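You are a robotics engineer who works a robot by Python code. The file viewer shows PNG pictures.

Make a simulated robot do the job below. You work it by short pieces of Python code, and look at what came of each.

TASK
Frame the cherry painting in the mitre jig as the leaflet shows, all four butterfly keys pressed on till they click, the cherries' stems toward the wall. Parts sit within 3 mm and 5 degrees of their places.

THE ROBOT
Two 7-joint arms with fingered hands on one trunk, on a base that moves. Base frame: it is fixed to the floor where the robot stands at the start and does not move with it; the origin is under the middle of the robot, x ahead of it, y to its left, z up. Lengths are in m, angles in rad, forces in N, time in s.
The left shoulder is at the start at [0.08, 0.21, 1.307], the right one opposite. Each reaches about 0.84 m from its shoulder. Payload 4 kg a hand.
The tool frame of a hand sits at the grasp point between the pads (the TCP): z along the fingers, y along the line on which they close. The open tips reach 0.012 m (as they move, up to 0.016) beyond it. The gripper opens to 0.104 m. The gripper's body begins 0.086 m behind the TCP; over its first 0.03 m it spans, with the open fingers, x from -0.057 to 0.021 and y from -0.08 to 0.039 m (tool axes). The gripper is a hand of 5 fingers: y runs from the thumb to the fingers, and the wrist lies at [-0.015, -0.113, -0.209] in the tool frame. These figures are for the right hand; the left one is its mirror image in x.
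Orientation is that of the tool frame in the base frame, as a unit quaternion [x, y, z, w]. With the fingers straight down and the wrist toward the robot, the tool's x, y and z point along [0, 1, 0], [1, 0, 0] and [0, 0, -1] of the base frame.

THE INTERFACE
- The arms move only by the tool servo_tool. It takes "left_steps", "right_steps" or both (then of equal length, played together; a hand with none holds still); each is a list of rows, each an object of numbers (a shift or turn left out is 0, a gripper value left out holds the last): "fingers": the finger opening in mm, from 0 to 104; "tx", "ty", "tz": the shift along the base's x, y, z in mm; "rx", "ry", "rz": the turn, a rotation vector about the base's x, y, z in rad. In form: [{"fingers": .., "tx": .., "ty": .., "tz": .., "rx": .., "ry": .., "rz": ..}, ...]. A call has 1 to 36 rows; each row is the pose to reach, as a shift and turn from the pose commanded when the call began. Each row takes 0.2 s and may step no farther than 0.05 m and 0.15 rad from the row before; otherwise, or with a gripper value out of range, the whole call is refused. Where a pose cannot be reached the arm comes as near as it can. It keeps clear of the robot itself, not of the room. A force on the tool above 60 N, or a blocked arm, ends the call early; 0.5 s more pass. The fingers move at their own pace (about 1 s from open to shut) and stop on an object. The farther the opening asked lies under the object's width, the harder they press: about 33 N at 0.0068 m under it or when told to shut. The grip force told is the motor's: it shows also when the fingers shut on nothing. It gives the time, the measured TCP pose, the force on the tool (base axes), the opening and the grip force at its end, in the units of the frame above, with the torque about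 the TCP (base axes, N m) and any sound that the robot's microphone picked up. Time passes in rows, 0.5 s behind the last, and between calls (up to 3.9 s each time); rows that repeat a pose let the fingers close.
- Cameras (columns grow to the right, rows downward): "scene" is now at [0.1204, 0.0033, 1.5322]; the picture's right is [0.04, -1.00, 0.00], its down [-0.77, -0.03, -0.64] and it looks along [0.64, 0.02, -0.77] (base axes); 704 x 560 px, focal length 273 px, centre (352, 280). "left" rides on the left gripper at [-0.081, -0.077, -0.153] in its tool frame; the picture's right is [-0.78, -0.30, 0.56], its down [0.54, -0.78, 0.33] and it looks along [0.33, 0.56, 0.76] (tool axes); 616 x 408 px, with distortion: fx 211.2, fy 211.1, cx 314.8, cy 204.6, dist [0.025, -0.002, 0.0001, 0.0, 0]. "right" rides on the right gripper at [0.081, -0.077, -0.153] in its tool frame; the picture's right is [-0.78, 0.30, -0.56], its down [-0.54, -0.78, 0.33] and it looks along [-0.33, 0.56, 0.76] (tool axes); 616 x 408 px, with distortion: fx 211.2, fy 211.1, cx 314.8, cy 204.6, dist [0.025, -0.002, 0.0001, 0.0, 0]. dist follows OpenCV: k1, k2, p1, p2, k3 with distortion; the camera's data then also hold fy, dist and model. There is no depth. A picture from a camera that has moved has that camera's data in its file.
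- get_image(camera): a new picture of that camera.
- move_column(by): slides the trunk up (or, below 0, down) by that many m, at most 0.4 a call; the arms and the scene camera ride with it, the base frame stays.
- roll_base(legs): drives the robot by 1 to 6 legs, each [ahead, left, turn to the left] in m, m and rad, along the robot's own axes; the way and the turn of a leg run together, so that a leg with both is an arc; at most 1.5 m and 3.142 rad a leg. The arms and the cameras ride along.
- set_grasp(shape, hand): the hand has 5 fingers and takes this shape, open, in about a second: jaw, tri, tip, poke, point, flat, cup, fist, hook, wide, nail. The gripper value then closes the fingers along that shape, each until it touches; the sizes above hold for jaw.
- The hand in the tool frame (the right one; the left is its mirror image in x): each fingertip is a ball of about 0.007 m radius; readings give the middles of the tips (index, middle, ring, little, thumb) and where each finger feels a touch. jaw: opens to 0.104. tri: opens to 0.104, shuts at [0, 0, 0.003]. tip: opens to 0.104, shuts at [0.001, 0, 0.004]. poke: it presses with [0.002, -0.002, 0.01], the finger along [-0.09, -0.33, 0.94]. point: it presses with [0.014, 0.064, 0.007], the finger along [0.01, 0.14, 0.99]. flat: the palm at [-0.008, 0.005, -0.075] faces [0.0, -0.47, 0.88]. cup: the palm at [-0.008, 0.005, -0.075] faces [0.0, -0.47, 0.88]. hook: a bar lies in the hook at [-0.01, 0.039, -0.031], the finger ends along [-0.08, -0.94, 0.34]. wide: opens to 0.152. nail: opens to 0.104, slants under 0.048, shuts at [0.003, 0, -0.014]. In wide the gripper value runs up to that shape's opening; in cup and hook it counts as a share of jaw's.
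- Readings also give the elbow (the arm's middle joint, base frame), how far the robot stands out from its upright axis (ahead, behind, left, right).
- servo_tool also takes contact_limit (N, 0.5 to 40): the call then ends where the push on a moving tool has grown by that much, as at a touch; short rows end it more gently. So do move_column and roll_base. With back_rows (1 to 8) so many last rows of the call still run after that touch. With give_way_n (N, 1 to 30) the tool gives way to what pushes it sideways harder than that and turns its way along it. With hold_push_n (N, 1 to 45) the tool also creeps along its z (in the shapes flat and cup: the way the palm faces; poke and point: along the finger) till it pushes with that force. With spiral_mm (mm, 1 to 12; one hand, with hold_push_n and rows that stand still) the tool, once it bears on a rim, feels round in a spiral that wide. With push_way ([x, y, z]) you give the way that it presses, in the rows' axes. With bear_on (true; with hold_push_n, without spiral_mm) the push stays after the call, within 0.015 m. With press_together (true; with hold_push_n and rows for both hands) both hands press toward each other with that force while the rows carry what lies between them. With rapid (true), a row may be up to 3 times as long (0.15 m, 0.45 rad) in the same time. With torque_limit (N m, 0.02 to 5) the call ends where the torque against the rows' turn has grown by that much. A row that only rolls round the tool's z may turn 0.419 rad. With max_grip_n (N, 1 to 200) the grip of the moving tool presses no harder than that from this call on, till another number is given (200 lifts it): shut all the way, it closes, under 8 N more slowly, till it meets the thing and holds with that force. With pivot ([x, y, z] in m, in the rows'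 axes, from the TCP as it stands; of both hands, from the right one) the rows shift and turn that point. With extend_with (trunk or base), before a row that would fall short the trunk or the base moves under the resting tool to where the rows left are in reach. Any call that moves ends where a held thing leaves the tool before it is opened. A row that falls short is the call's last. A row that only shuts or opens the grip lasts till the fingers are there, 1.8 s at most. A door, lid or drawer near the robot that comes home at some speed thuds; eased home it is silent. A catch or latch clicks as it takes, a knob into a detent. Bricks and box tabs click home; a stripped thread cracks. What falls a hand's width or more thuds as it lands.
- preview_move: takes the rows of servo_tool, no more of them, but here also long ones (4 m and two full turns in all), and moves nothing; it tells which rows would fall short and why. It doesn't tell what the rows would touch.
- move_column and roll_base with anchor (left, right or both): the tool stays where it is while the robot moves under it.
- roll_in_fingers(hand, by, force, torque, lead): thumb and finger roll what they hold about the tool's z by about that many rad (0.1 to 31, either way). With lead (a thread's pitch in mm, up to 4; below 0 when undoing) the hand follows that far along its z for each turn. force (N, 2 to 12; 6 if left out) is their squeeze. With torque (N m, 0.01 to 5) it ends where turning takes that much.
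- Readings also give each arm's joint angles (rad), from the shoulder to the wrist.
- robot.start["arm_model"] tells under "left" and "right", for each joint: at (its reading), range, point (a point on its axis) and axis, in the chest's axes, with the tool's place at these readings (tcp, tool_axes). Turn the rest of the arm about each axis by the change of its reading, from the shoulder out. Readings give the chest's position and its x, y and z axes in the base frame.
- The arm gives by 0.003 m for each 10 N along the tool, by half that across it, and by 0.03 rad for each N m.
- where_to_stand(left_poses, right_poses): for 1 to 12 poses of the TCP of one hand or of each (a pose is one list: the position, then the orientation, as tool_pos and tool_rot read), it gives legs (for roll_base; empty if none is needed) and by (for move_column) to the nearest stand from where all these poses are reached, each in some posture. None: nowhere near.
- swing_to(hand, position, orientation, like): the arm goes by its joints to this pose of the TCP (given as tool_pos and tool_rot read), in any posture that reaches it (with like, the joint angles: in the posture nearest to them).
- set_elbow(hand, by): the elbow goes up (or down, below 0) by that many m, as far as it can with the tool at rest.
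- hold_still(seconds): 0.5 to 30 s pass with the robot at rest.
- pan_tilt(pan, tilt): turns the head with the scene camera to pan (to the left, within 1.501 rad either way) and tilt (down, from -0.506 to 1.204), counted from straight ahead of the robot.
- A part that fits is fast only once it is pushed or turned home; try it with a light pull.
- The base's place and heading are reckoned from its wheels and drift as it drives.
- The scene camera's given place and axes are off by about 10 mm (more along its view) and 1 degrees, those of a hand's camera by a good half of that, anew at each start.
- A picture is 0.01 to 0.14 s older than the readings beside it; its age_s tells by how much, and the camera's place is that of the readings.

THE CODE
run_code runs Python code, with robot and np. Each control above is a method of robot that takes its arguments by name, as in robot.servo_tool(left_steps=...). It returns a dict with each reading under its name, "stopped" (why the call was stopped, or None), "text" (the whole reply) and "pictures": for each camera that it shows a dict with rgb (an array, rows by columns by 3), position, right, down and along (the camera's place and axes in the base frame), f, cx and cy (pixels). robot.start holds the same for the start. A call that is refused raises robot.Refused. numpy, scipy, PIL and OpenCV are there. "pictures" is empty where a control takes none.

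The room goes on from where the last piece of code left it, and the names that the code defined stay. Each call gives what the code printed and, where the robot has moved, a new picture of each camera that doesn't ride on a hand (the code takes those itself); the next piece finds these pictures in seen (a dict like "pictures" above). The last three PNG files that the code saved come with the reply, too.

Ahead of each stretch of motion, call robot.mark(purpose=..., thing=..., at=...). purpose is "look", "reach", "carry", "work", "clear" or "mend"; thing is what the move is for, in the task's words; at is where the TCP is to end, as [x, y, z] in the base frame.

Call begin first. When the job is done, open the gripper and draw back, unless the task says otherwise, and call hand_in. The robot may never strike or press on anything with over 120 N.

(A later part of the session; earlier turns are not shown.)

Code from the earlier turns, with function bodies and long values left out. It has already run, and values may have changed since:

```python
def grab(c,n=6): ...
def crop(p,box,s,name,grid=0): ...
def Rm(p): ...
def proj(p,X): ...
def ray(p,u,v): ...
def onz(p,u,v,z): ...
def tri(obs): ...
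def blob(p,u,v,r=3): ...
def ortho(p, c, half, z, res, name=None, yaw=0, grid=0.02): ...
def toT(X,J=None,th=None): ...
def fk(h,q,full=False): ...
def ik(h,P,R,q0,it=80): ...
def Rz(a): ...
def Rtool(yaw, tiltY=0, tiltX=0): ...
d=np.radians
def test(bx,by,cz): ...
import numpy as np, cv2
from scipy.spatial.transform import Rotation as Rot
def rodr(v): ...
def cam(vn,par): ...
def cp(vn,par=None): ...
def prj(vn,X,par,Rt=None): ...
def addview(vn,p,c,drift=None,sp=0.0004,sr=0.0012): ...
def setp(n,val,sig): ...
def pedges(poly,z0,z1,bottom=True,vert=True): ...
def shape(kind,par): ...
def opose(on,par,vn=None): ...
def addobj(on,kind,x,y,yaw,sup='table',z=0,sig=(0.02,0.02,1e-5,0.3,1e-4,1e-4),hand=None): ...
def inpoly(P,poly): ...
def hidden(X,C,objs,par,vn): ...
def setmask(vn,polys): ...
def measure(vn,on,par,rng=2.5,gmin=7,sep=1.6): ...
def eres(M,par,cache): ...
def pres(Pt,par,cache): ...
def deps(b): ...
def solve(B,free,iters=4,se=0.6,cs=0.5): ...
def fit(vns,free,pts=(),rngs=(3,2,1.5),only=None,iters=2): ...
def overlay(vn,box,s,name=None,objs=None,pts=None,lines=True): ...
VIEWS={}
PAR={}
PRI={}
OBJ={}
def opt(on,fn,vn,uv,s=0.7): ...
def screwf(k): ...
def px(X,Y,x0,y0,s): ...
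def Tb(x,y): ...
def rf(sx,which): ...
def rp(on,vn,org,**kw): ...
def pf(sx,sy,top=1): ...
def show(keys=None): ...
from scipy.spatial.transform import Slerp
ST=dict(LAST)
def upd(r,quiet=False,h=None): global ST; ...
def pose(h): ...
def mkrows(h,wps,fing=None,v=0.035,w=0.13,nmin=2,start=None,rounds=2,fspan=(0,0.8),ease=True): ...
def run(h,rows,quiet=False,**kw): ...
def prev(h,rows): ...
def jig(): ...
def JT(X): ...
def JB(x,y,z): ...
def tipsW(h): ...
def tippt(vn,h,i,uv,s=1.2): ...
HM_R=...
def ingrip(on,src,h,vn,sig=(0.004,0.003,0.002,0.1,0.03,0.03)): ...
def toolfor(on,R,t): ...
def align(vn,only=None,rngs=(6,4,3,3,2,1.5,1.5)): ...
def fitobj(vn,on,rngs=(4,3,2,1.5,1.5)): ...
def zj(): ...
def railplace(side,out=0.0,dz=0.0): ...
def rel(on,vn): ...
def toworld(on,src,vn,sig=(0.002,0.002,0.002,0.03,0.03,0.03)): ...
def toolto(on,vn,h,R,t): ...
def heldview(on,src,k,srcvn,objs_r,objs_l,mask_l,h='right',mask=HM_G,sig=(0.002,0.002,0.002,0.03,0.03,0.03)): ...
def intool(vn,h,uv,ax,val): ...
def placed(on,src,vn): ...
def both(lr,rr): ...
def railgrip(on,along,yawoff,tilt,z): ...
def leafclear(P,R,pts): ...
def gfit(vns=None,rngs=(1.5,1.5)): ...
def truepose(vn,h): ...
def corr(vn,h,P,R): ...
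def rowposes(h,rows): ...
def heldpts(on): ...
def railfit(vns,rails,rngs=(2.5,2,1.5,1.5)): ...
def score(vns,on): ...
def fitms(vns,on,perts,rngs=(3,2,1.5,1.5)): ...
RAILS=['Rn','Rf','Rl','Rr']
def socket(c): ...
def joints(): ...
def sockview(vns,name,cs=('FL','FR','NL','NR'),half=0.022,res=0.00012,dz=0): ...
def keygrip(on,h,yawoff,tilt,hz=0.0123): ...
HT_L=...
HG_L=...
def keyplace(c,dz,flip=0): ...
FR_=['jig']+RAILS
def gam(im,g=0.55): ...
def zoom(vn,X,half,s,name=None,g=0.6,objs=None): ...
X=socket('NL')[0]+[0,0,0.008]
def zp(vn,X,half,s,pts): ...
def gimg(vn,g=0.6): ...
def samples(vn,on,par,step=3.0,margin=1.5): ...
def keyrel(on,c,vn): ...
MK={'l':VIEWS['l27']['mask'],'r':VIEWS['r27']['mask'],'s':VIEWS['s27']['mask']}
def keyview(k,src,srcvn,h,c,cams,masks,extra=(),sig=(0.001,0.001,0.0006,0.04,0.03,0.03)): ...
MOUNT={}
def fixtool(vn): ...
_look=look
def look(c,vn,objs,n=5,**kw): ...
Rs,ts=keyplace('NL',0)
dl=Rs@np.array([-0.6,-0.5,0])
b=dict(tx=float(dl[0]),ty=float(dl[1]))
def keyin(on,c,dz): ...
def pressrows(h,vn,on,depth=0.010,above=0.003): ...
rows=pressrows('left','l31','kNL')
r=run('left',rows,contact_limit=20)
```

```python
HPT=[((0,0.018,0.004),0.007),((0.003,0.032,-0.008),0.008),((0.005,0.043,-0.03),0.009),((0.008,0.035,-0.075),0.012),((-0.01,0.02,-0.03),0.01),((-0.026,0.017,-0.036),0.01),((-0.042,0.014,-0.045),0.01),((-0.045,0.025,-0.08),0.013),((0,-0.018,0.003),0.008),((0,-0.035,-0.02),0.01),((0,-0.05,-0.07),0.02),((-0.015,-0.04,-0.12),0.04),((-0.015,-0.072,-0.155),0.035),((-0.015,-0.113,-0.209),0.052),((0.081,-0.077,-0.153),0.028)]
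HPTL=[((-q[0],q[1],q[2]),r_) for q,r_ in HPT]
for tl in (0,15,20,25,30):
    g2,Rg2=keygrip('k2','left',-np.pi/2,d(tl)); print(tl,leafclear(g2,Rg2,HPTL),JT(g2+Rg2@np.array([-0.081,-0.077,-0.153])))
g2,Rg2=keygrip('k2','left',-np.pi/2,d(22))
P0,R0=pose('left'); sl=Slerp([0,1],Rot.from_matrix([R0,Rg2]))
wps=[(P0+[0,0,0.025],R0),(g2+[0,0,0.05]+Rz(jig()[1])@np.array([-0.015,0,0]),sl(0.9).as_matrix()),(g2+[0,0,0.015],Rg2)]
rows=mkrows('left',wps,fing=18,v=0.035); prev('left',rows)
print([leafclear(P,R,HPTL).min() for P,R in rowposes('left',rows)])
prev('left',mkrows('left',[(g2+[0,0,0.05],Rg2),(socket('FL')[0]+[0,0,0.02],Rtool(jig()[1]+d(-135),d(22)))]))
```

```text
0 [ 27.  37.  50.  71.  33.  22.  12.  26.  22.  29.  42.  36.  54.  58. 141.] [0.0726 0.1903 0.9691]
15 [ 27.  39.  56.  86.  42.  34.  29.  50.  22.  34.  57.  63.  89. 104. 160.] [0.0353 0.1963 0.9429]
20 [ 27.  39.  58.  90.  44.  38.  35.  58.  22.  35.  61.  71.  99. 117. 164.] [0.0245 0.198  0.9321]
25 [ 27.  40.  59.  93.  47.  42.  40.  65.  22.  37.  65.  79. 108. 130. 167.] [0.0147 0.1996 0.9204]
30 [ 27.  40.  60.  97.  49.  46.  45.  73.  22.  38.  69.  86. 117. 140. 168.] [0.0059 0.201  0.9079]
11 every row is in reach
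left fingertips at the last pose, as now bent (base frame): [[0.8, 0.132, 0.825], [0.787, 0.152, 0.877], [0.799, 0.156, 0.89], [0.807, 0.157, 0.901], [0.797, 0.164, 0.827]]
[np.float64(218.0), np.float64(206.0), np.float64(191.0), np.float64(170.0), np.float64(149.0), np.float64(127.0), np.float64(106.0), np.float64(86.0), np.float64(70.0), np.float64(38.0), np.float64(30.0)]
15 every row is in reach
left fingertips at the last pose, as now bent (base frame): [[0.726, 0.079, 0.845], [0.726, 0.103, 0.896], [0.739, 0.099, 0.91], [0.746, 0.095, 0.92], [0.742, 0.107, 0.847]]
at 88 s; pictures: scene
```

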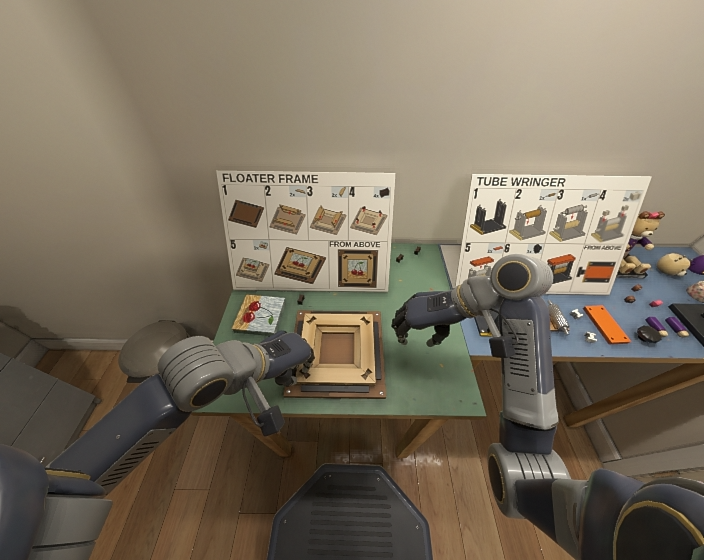

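```python
g2,Rg2=keygrip('k2','left',-np.pi/2,d(10))
sl=Slerp([0,1],Rot.from_matrix([R0,Rg2]))
wps=[(P0+[0,0,0.025],R0),(g2+[0,0,0.05]+Rz(jig()[1])@np.array([-0.015,0,0]),sl(0.9).as_matrix()),(g2+[0,0,0.014],Rg2)]
robot.mark(purpose='reach',thing='second butterfly key',at=list(g2))
run('left',mkrows('left',wps,fing=19,v=0.035))
NOW=FR_+['P','k2','kNL']
look('left','l32',NOW,n=8); setmask('l32',[HT_L]); align('l32')
look('right','r32',NOW,n=8); setmask('r32',[HM_R,[(350,60),(460,60),(460,190),(385,170),(372,135)]]); align('r32',only=FR_)
look('scene','s32',FR_+['kNL'],n=8)
overlay('l32',(200,0,560,330),4,'a.png',pts=tipsW('left')); overlay('r32',(220,40,440,230),6,'b.png'); overlay('s32',(260,280,420,410),8,'c.png')
```

```text
t 91.1 stopped: None
   left_tool_pos: [0.7976, 0.1495, 0.8277]
   left_tool_rot: [0.996, 0.038, 0.084, -0.006]
   left_ft_force: [0.2, -0.4, -0.8]
   left_moment: [0.03, -0.04, 0.02]
   left_grip_width: 0.0195
   left_finger_force: 0.0
   left_shape: tip
   left_fingertips: [[0.0004, 0.0167, 0.0045], [0.0083, -0.004, -0.0469], [0.0254, -0.0078, -0.0548], [0.0358, -0.0081, -0.0614], [-0.0002, -0.0174, 0.0033]]
   left_joint angles: [0.71, 1.047, -1.304, 1.171, 1.592, -1.306, -1.463]
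   left_elbow: [0.4746, 0.3243, 1.0235]
   left joints allow a turn about the tool's z of: [1.92, -4.887]
l32 res 0.16 [-2.1 -0.   0.3  0.9  1.6  2.1] 813
r32 res 0.22 [-0.   0.  -0.  -0.7  0.4 -0.6] 573
at 91 s; pictures: scene, a.png, b.png, c.png
```

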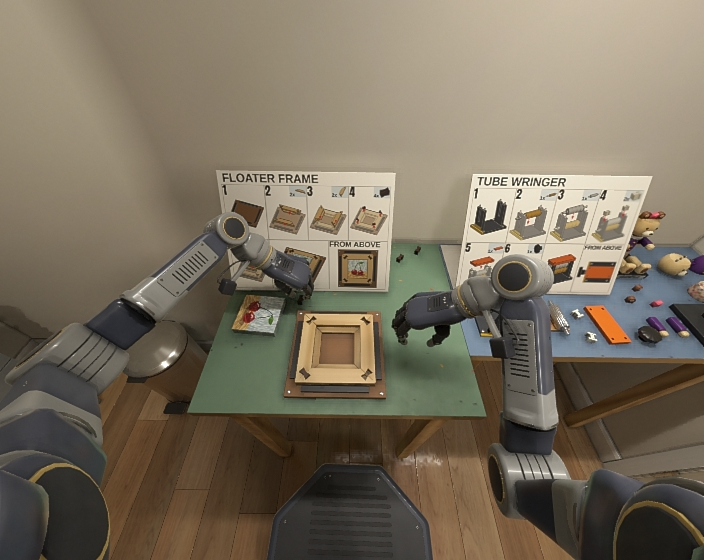

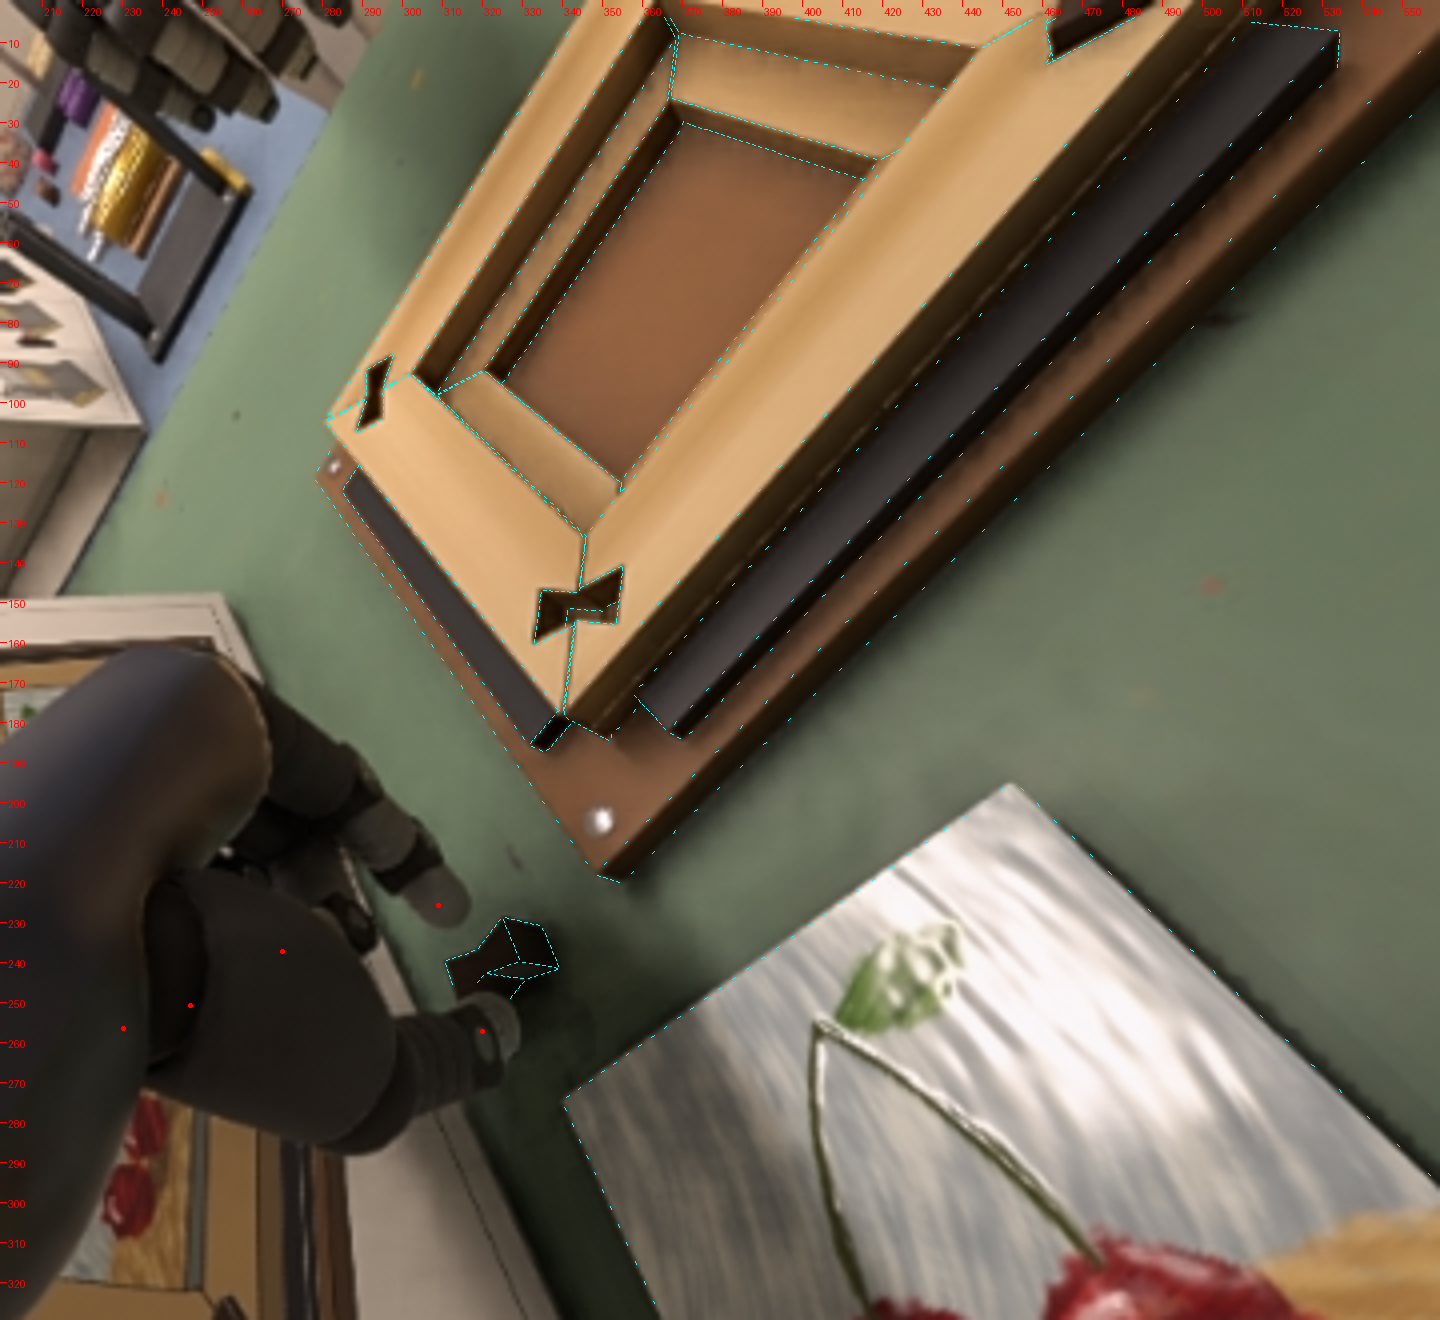

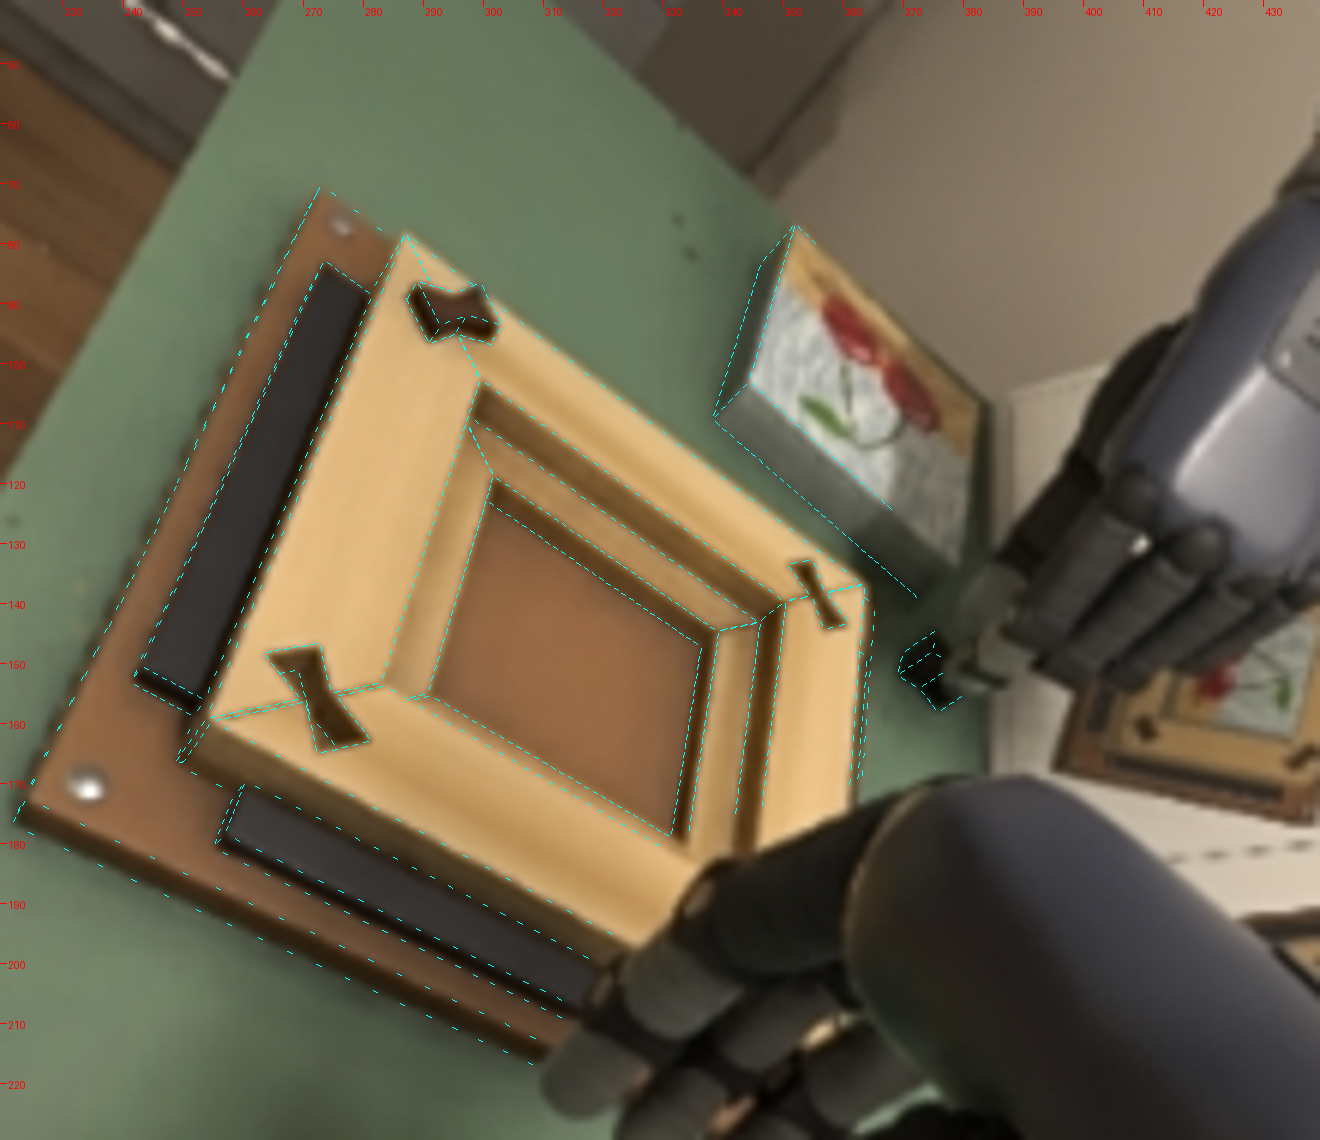

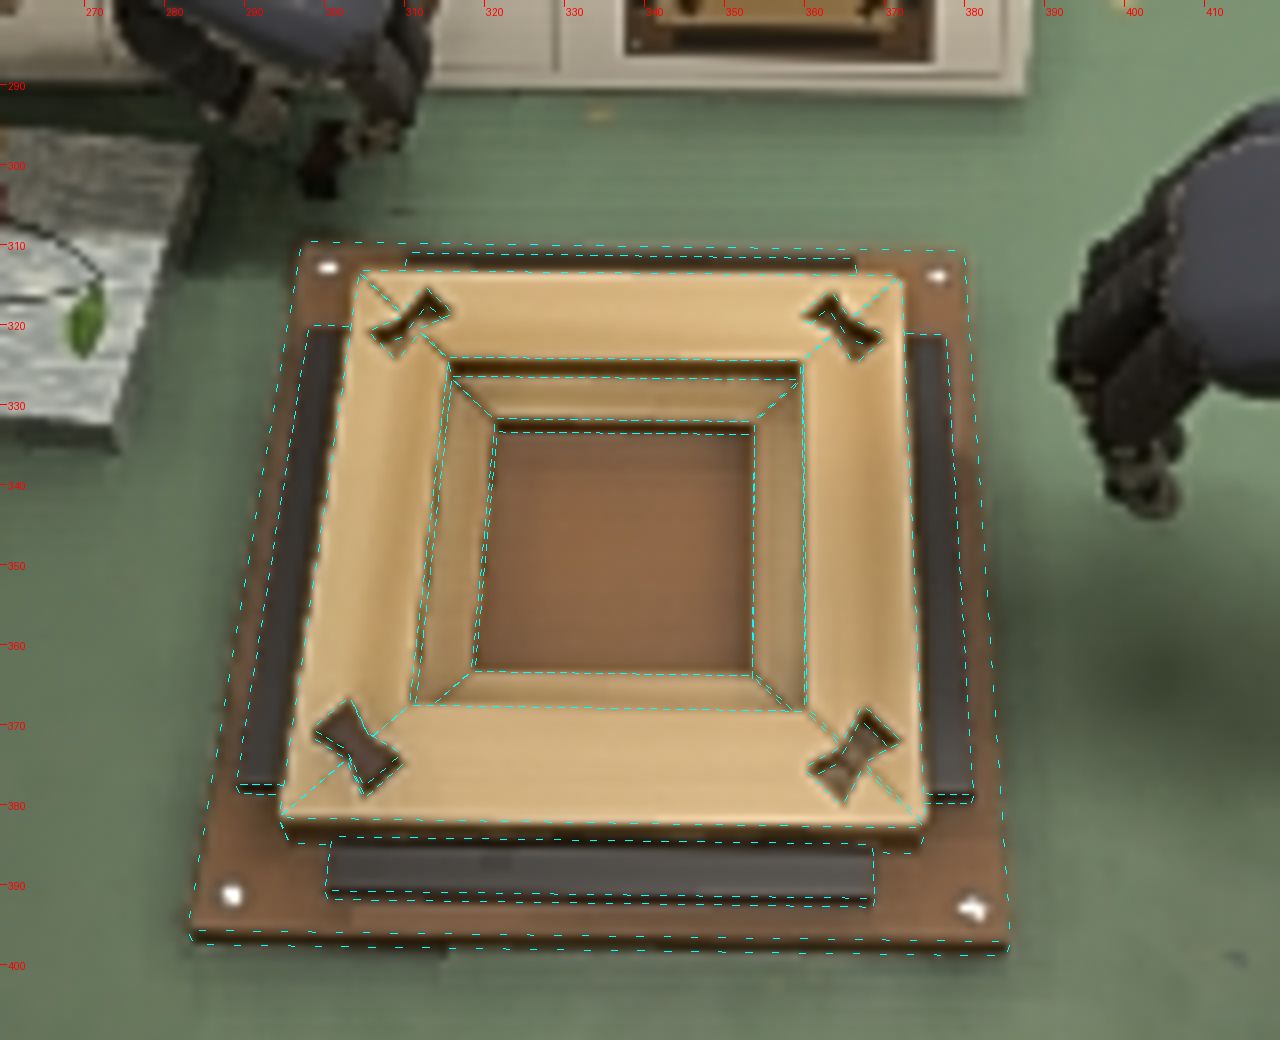

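```python
setmask('s32',[[(385,230),(520,230),(520,420),(392,420),(388,350)]]); align('s32',only=FR_)
railfit(['l32','r32','s32'],RAILS); joints()
for vn in ('l32','r32','s32'): gimg(vn)
PRI['o_kNL']=(PAR['o_kNL'].copy(),np.array((0.0004,0.0004,0.005,0.02,0.02,0.02))); fitobj(['l32','r32','s32'],'kNL',rngs=(1.5,1.5)); keyrel('kNL','NL','l32')
k2old=PAR['o_k2'].copy(); PRI['o_k2']=(k2old.copy(),np.array([0.0005,0.0005,1e-5,0.02,1e-5,1e-5])); fitobj('l32','k2',rngs=(1.5,1.5)); print(k2old)
sockview(['l32','r32','s32'],'a.png')
g2,Rg2=keygrip('k2','left',-np.pi/2,d(10),hz=0.0127); w=corr('l32','left',g2,Rg2); print(w[0]-pose('left')[0],truepose('l32','left')[0],pose('left')[0])
```

```text
s32 res 0.19 [ 0.2  0.  -0.3 -0.   0.  -0.4] 578
res 0.17 [array([-2.1,  0.1,  0.3,  0.8,  1.9,  2.4]), array([-0. , -0.3,  0.1,  0. ,  0.3, -0.6]), array([ 0.1,  0. , -0.2, -0. ,  0. , -0.3])]
Rn in jig frame mm [-82.68  -0.04   0.  ] yaw 90.01 tilt [0. 0.]
Rf in jig frame mm [82.48 -0.98  0.  ] yaw -89.94 tilt [0. 0.]
Rl in jig frame mm [-0.97 81.58  0.  ] yaw 0.12 tilt [0. 0.]
Rr in jig frame mm [  0.8  -82.57   0.  ] yaw -179.94 tilt [0. 0.]
NL [-64.9  63.8] offset 0.19 gap -0.55
FL [63.8 63.4] offset 0.45 gap 1.43
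FR [ 64.7 -64.8] offset 0.19 gap -0.54
NR [-64.  -64.4] offset 0.60 gap 1.43
res 0.20 35 o_kNL [ 607.9   63.   820.1 1036.     2.8  -30.4] [ 0.3  0.3  0.3 16.5 17.  15.1]
kNL vs socket NL (long, across, up) mm [ -0.28  -0.24 -10.4 ] yaw 0.8 tilt [ 0.2 -1.7]
res 0.12 54 o_k2 [797.9 148.5   0.   71.4  -0.    0. ] [ 0.2  0.1  0.  14.   0.   0. ]
[ 0.798   0.1482  0.      0.0781 -0.      0.    ]
[ 0.002  -0.0006 -0.0115] [0.7957 0.1491 0.828 ] [0.7976 0.1495 0.8277]
at 91 s; pictures: a.png
```

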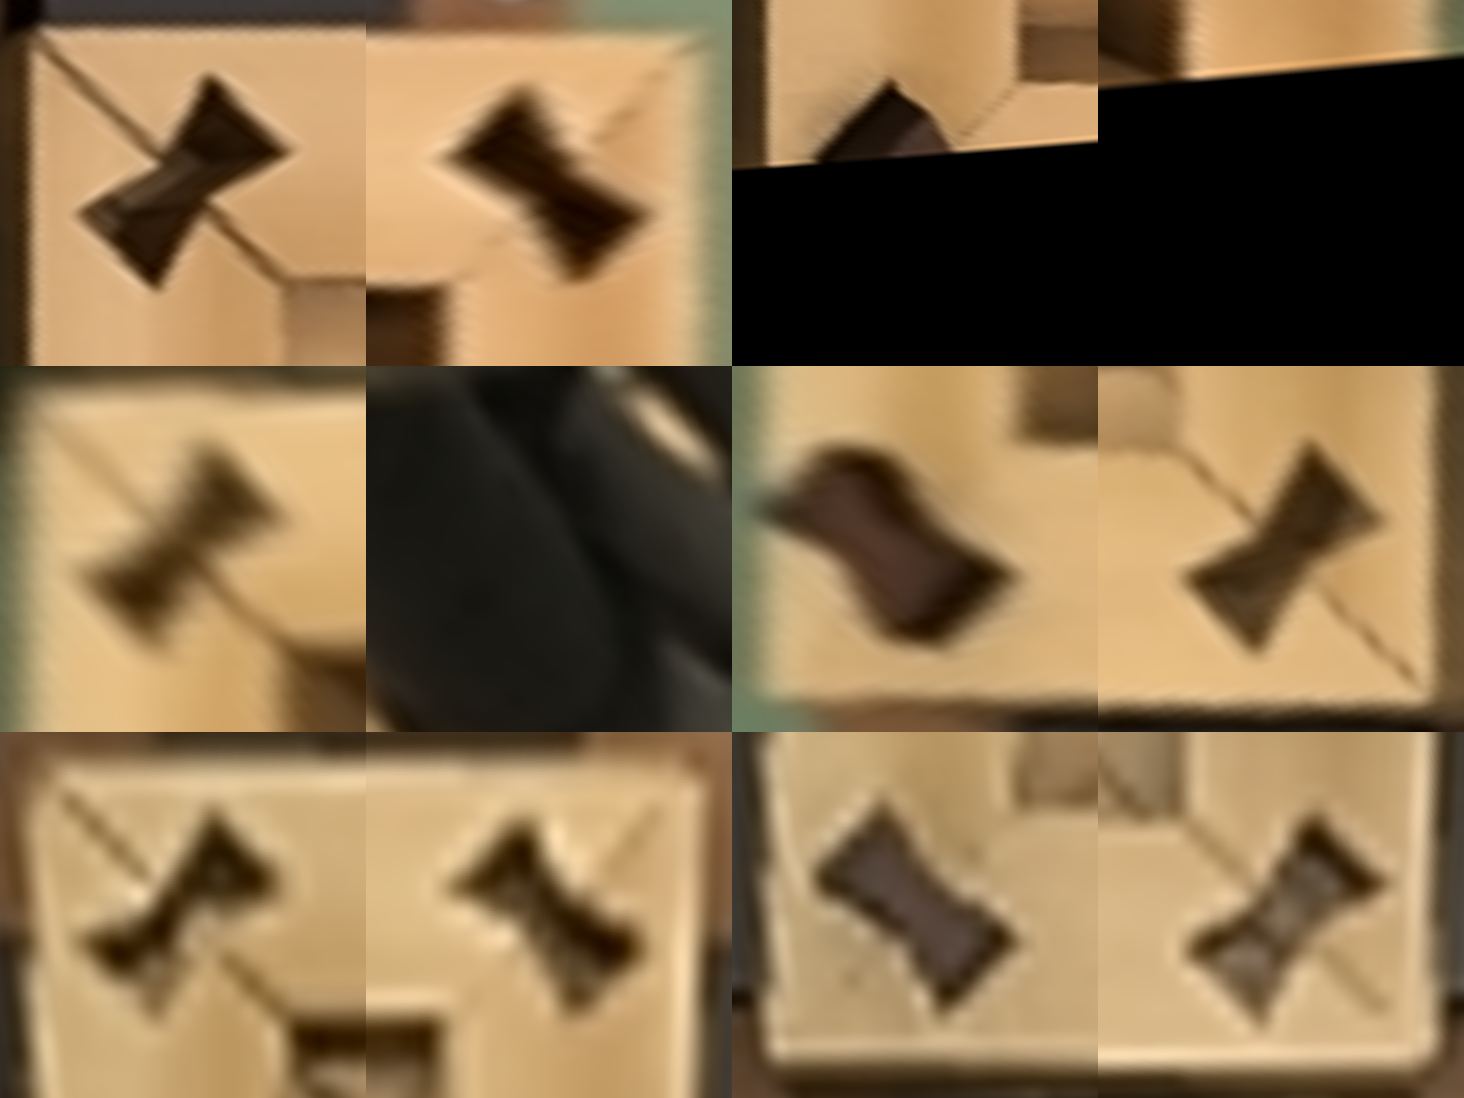

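```python
_s2=samples
def samples(vn,on,par,step=3.0,margin=1.5):
    if on in RAILS and step==3.0: step,margin=2.0,1.3
    I,T,u,tg=_s2(vn,on,par,step,margin)
    if on in RAILS:
        ok=~np.isin(I,[0,4,6,10,12,14,16,18,20,21,22,23]); return I[ok],T[ok],u[ok],tg[ok]
    return I,T,u,tg
railfit(['l32','r32','s32'],RAILS); joints()
g2,Rg2=keygrip('k2','left',-np.pi/2,d(10),hz=0.0127); w=corr('l32','left',g2,Rg2)
rows=mkrows('left',[(w[0]+[0,0,0.007],w[1]),w],v=0.005,ease=False,rounds=0)
run('left',rows+[rows[-1],dict(rows[-1],fingers=0)],max_grip_n=10)
look('left','l33',FR_+['P','kNL'],n=8); setmask('l33',[HG_L]); align('l33'); gimg('l33'); VIEWS['l33']['mask']=MK['l']
ingrip('k2h','k2','left','l33',sig=(0.001,0.0015,0.0005,0.05,0.03,0.03)); VIEWS['l33']['objs'].append('k2h'); show(['o_k2h']); fitobj('l33','k2h',rngs=(2,1.5,1.5))
zoom('l33',opose('k2',PAR)[1]+[0,0,0.01],30,12,'a.png')
```

```text
res 0.20 [array([-2.1,  0.1,  0.3,  0.9,  2. ,  2.6]), array([-0. , -0.3,  0. ,  0. ,  0.2, -0.4]), array([ 0.1,  0. , -0.3,  0. ,  0.1, -0.2])]
Rn in jig frame mm [-82.63  -0.5    0.  ] yaw 90.01 tilt [0. 0.]
Rf in jig frame mm [82.45 -0.76  0.  ] yaw -89.91 tilt [0. 0.]
Rl in jig frame mm [-0.89 81.6   0.  ] yaw 0.17 tilt [0. 0.]
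Rr in jig frame mm [  0.32 -82.51   0.  ] yaw -179.97 tilt [0. 0.]
NL [-64.8  63.5] offset -0.06 gap -0.22
FL [63.8 63.6] offset 0.43 gap 1.22
FR [ 64.5 -64.7] offset 0.39 gap -0.06
NR [-64.2 -64.6] offset 0.63 gap 0.67
t 93.5 stopped: None
   left_tool_pos: [0.8, 0.1475, 0.8179]
   left_tool_rot: [0.995, 0.035, 0.089, -0.002]
   left_ft_force: [0.7, -0.4, -0.2]
   left_mean force: [-0.02, 0.06, -0.02]
   left_moment: [0.01, 0.02, 0.01]
   left_grip_width: 0.0047
   left_finger_force: 8.7
   left_shape: tip
   left_fingertips: [[-0.001, 0.0094, 0.0041], [0.008, -0.004, -0.0519], [0.0249, -0.0068, -0.0602], [0.0358, -0.0066, -0.0675], [0.0004, -0.0088, 0.0026]]
   left_touch: [[0.0001, 0.0041, 0.0047], -, -, -, [0.0012, -0.0043, 0.0025]]
   left_joint angles: [0.7, 1.028, -1.3, 1.143, 1.588, -1.292, -1.503]
   left_elbow: [0.476, 0.3212, 1.0191]
   left joints allow a turn about the tool's z of: [1.745, -3.316]
l33 res 0.10 [-2.1 -0.3  0.9  1.1  1.2  1.1] 704
o_k2h [ -5.7   0.3 -16.    1.9   2.4 177.7] [-0.  0. -0.  0.  0.  0.]
res 0.13 47 o_k2h [ -4.2   1.3 -15.9 -53.   14.7 177.7] [ 0.3  0.4  0.5 22.8 20.9 19.6]
at 93 s; pictures: scene, a.png
```

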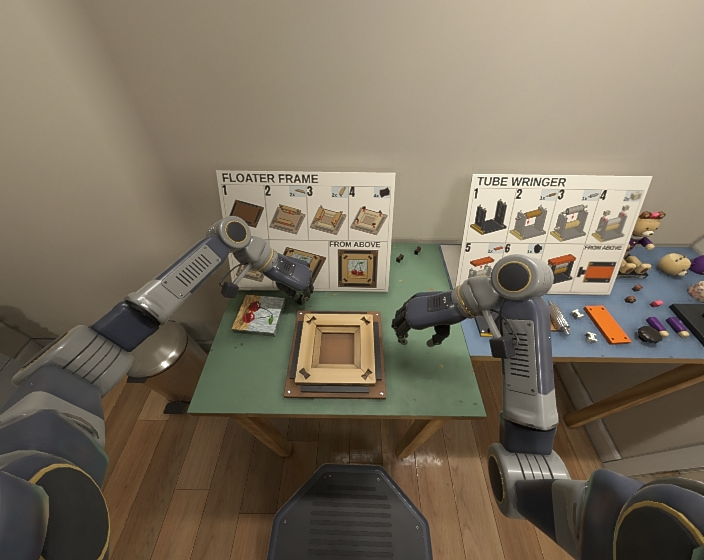

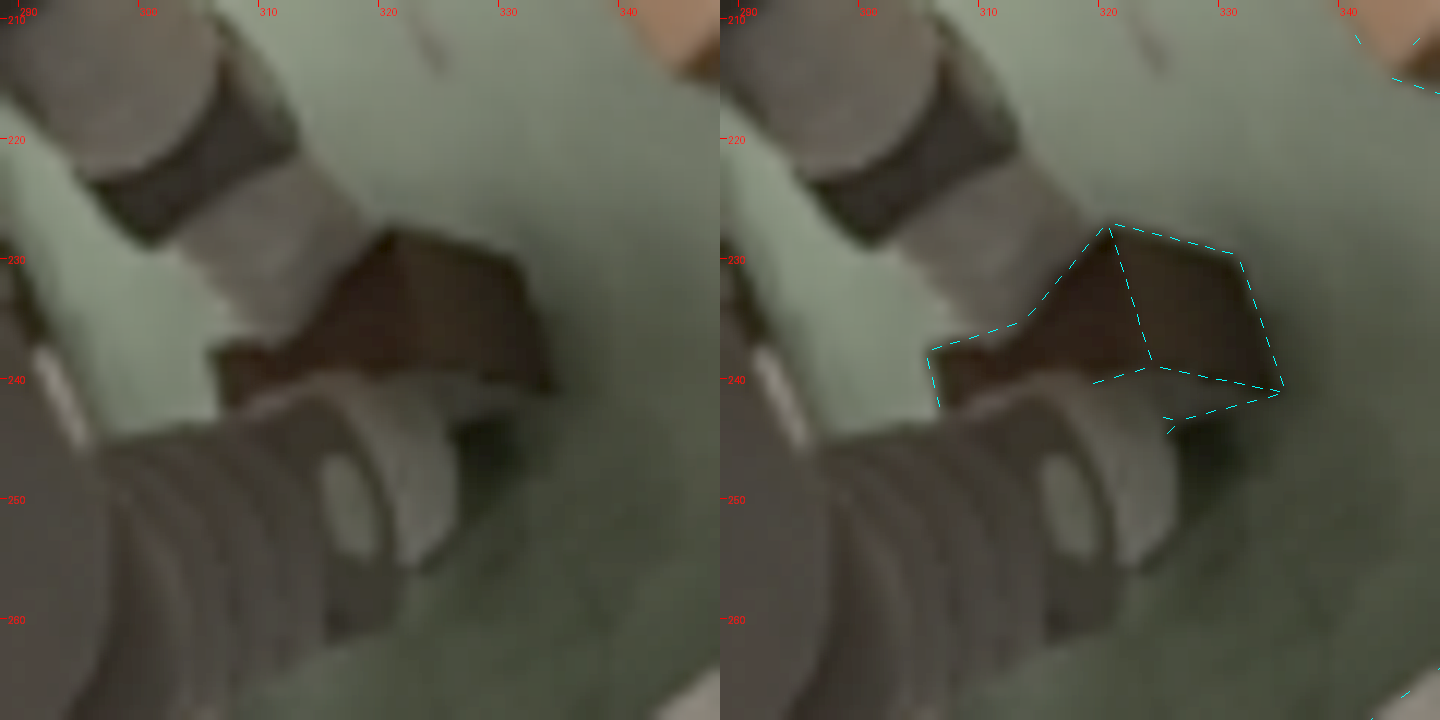

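```python
P1,R1=toolfor('k2h',*keyplace('FL',0.003)); P1=P1+[0.0012,0.0003,-0.0005]; P0,R0=pose('left')
rows=mkrows('left',[(P0+[0,0,0.042],R0),(P1+[0,0,0.011],R1),(P1,R1)],v=0.02,w=0.1)
robot.mark(purpose='carry',thing='second butterfly key',at=list(P1-[0,0,0.007]))
run('left',rows)
OB=FR_+['kNL']
look('left','l34',OB+['k2h'],n=10); VIEWS['l34']['mask']=MK['l']; align('l34')
look('right','r34',OB+['k2h'],n=10); look('scene','s34',OB+['k2h'],n=10)
X=socket('FL')[0]+[0,0,0.006]
zoom('l34',X,30,12,'a.png'); zoom('r34',X,24,15,'b.png'); zoom('s34',X,18,20,'c.png')
```

```text
t 96.0 stopped: None
   left_tool_pos: [0.7362, 0.0944, 0.8492]
   left_tool_rot: [0.965, -0.245, 0.082, 0.033]
   left_ft_force: [-0.1, -0.4, 0.0]
   left_moment: [0.03, 0.01, 0.03]
   left_grip_width: 0.0062
   left_finger_force: 10.2
   left_shape: tip
   left_fingertips: [[-0.001, 0.0094, 0.0041], [0.0085, -0.0032, -0.0576], [0.0247, -0.0053, -0.0648], [0.0368, -0.0051, -0.0692], [0.0003, -0.0094, 0.0022]]
   left_touch: [[0.0003, 0.0037, 0.0026], -, -, -, [0.0005, -0.0035, 0.0027]]
   left_joint angles: [0.635, 1.087, -1.337, 1.248, 1.724, -1.578, -1.785]
   left_elbow: [0.4928, 0.3194, 1.0327]
   left joints allow a turn about the tool's z of: [1.745, -3.316]
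l34 res 0.14 [-2.   1.2 -0.7  2.4  4.1 -1.5] 604
at 96 s; pictures: scene, a.png, b.png, c.png
```

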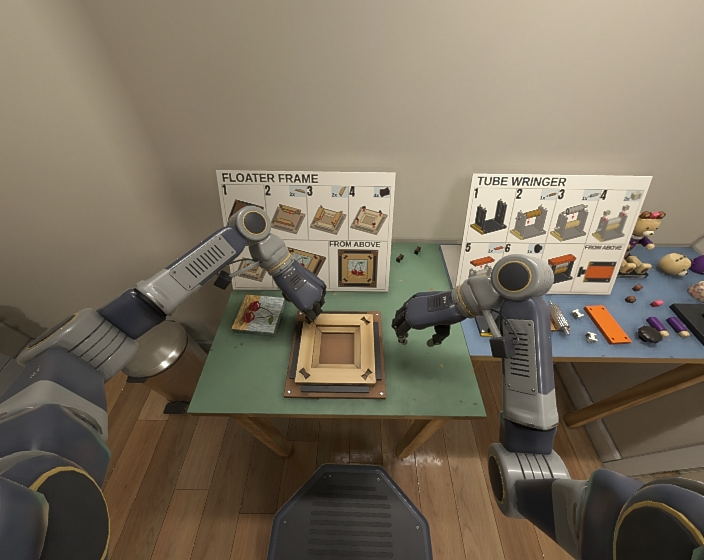

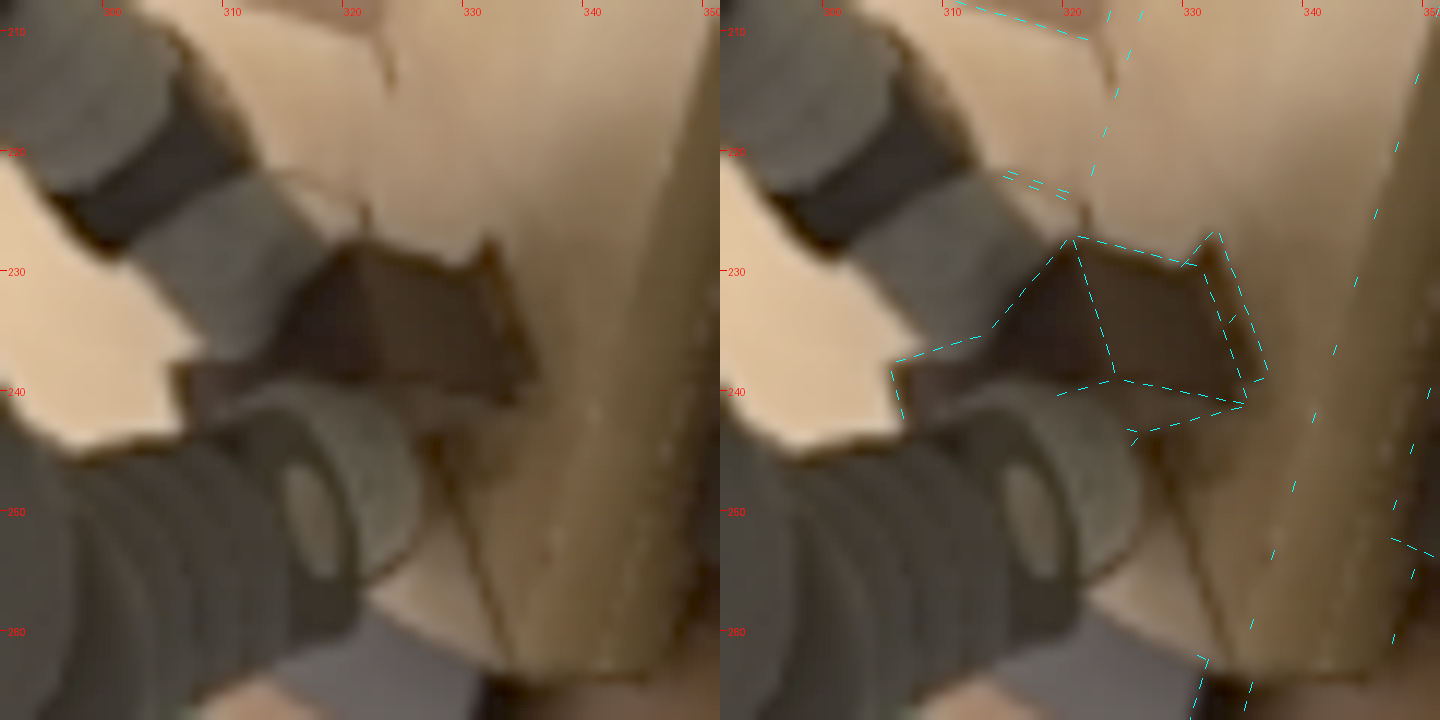

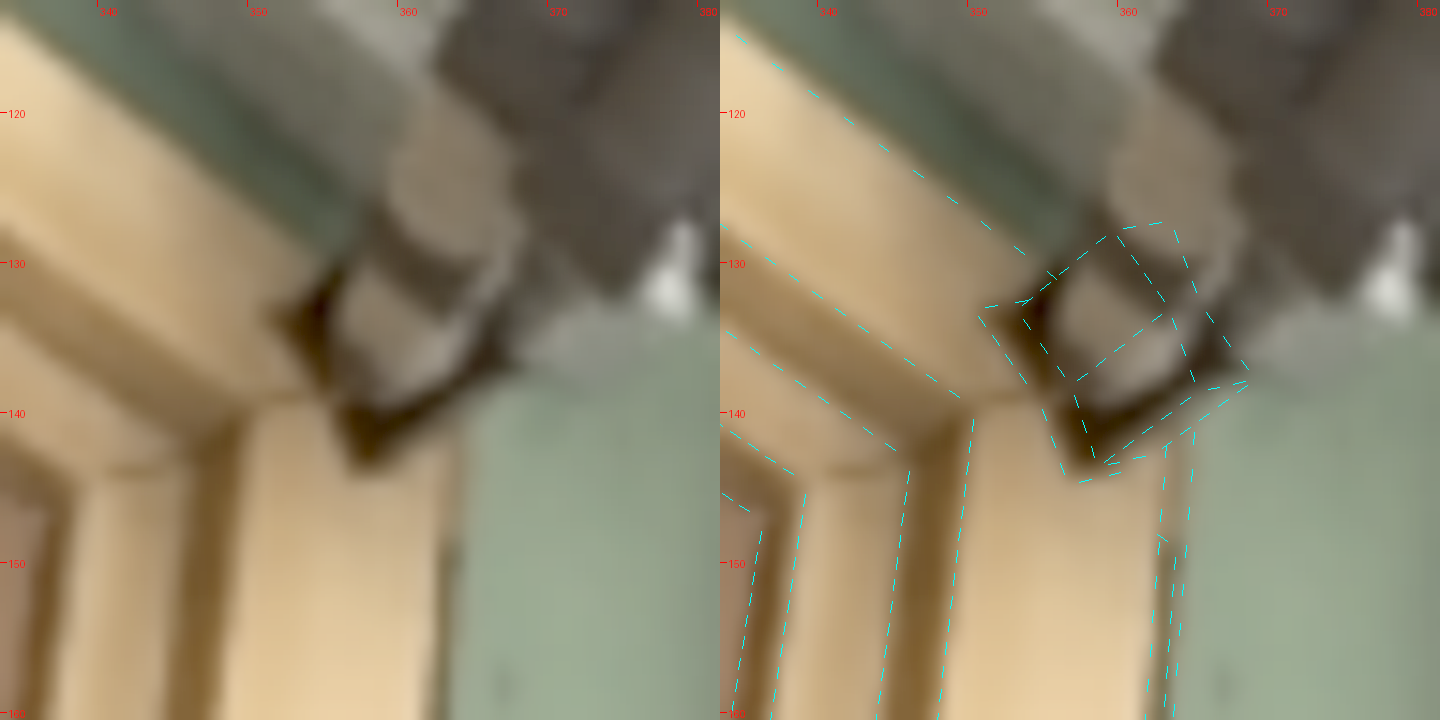

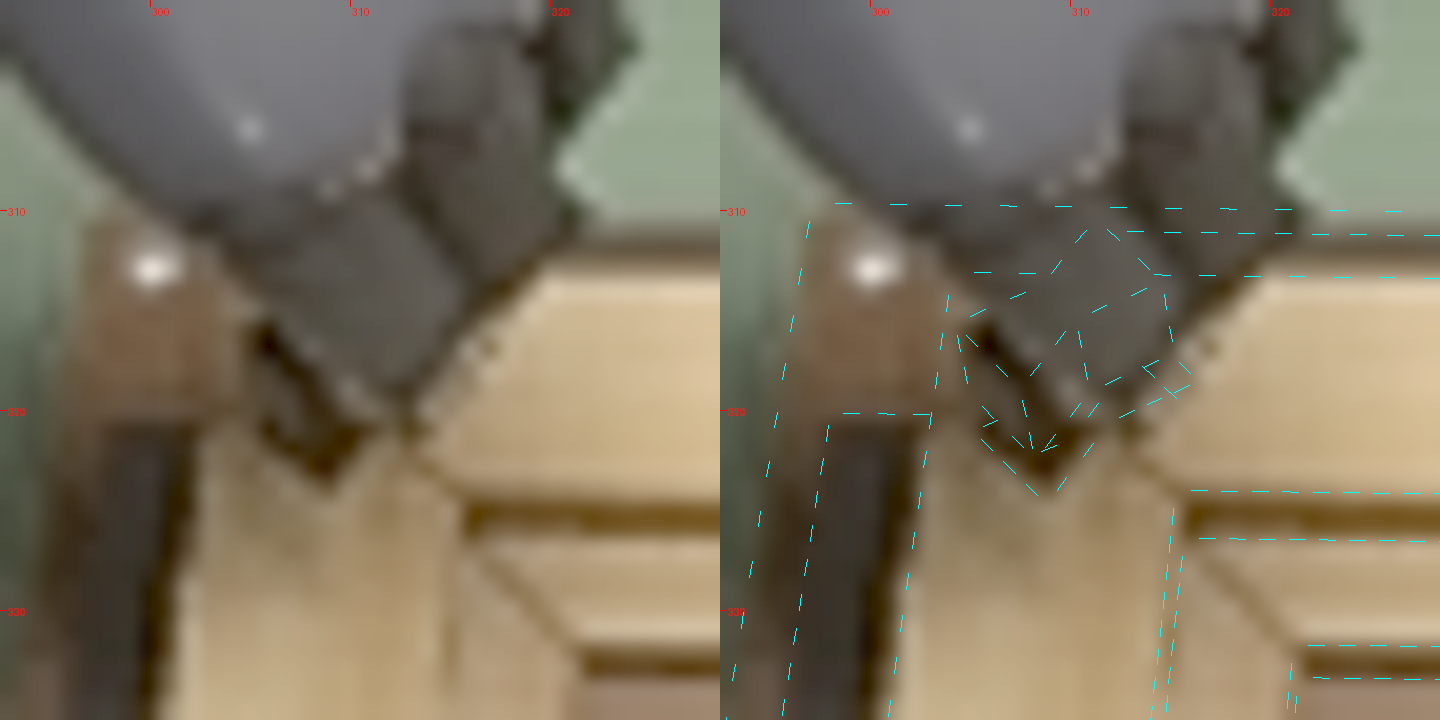

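```python
setmask('r34',[HM_R,[(356,60),(460,60),(460,160),(372,140),(367,134),(360,139),(356,137),(355.5,131),(359,127)]]); align('r34',only=FR_); gimg('r34'); gimg('l34')
setmask('s34',[[(385,230),(520,230),(520,420),(392,420),(388,350)],[(240,270),(330,270),(323,311),(313,322),(309,320),(303,312)]]); align('s34',only=FR_); gimg('s34')
toworld('K34','k2h','l34',sig=(0.001,0.001,0.0005,0.04,0.02,0.02))
for vn in ('l34','r34','s34'): VIEWS[vn]['objs'][-1]='K34'
keyrel('K34','FL','l34'); fitobj(['l34','r34','s34'],'K34',rngs=(2,1.5,1.5)); keyrel('K34','FL','l34')
zoom('l34',X,30,12,'a.png'); zoom('r34',X,24,15,'b.png')
```

```text
r34 res 0.18 [-0.  -0.3  0.1 -0.1  0.  -0.3] 633
s34 res 0.17 [ 0.1  0.  -0.2  0.   0.2 -0.1] 636
K34 vs socket FL (long, across, up) mm [-0.43  2.84  2.76] yaw -0.2 tilt [0.1 0.3]
res 0.18 65 o_K34 [ 734.5   95.8  833.4 -546.8    5.1    2.7] [ 0.3  0.4  0.4 19.8 16.3 15.4]
K34 vs socket FL (long, across, up) mm [0.07 2.76 2.88] yaw 0.1 tilt [0.3 0.2]
at 96 s; pictures: a.png, b.png
```

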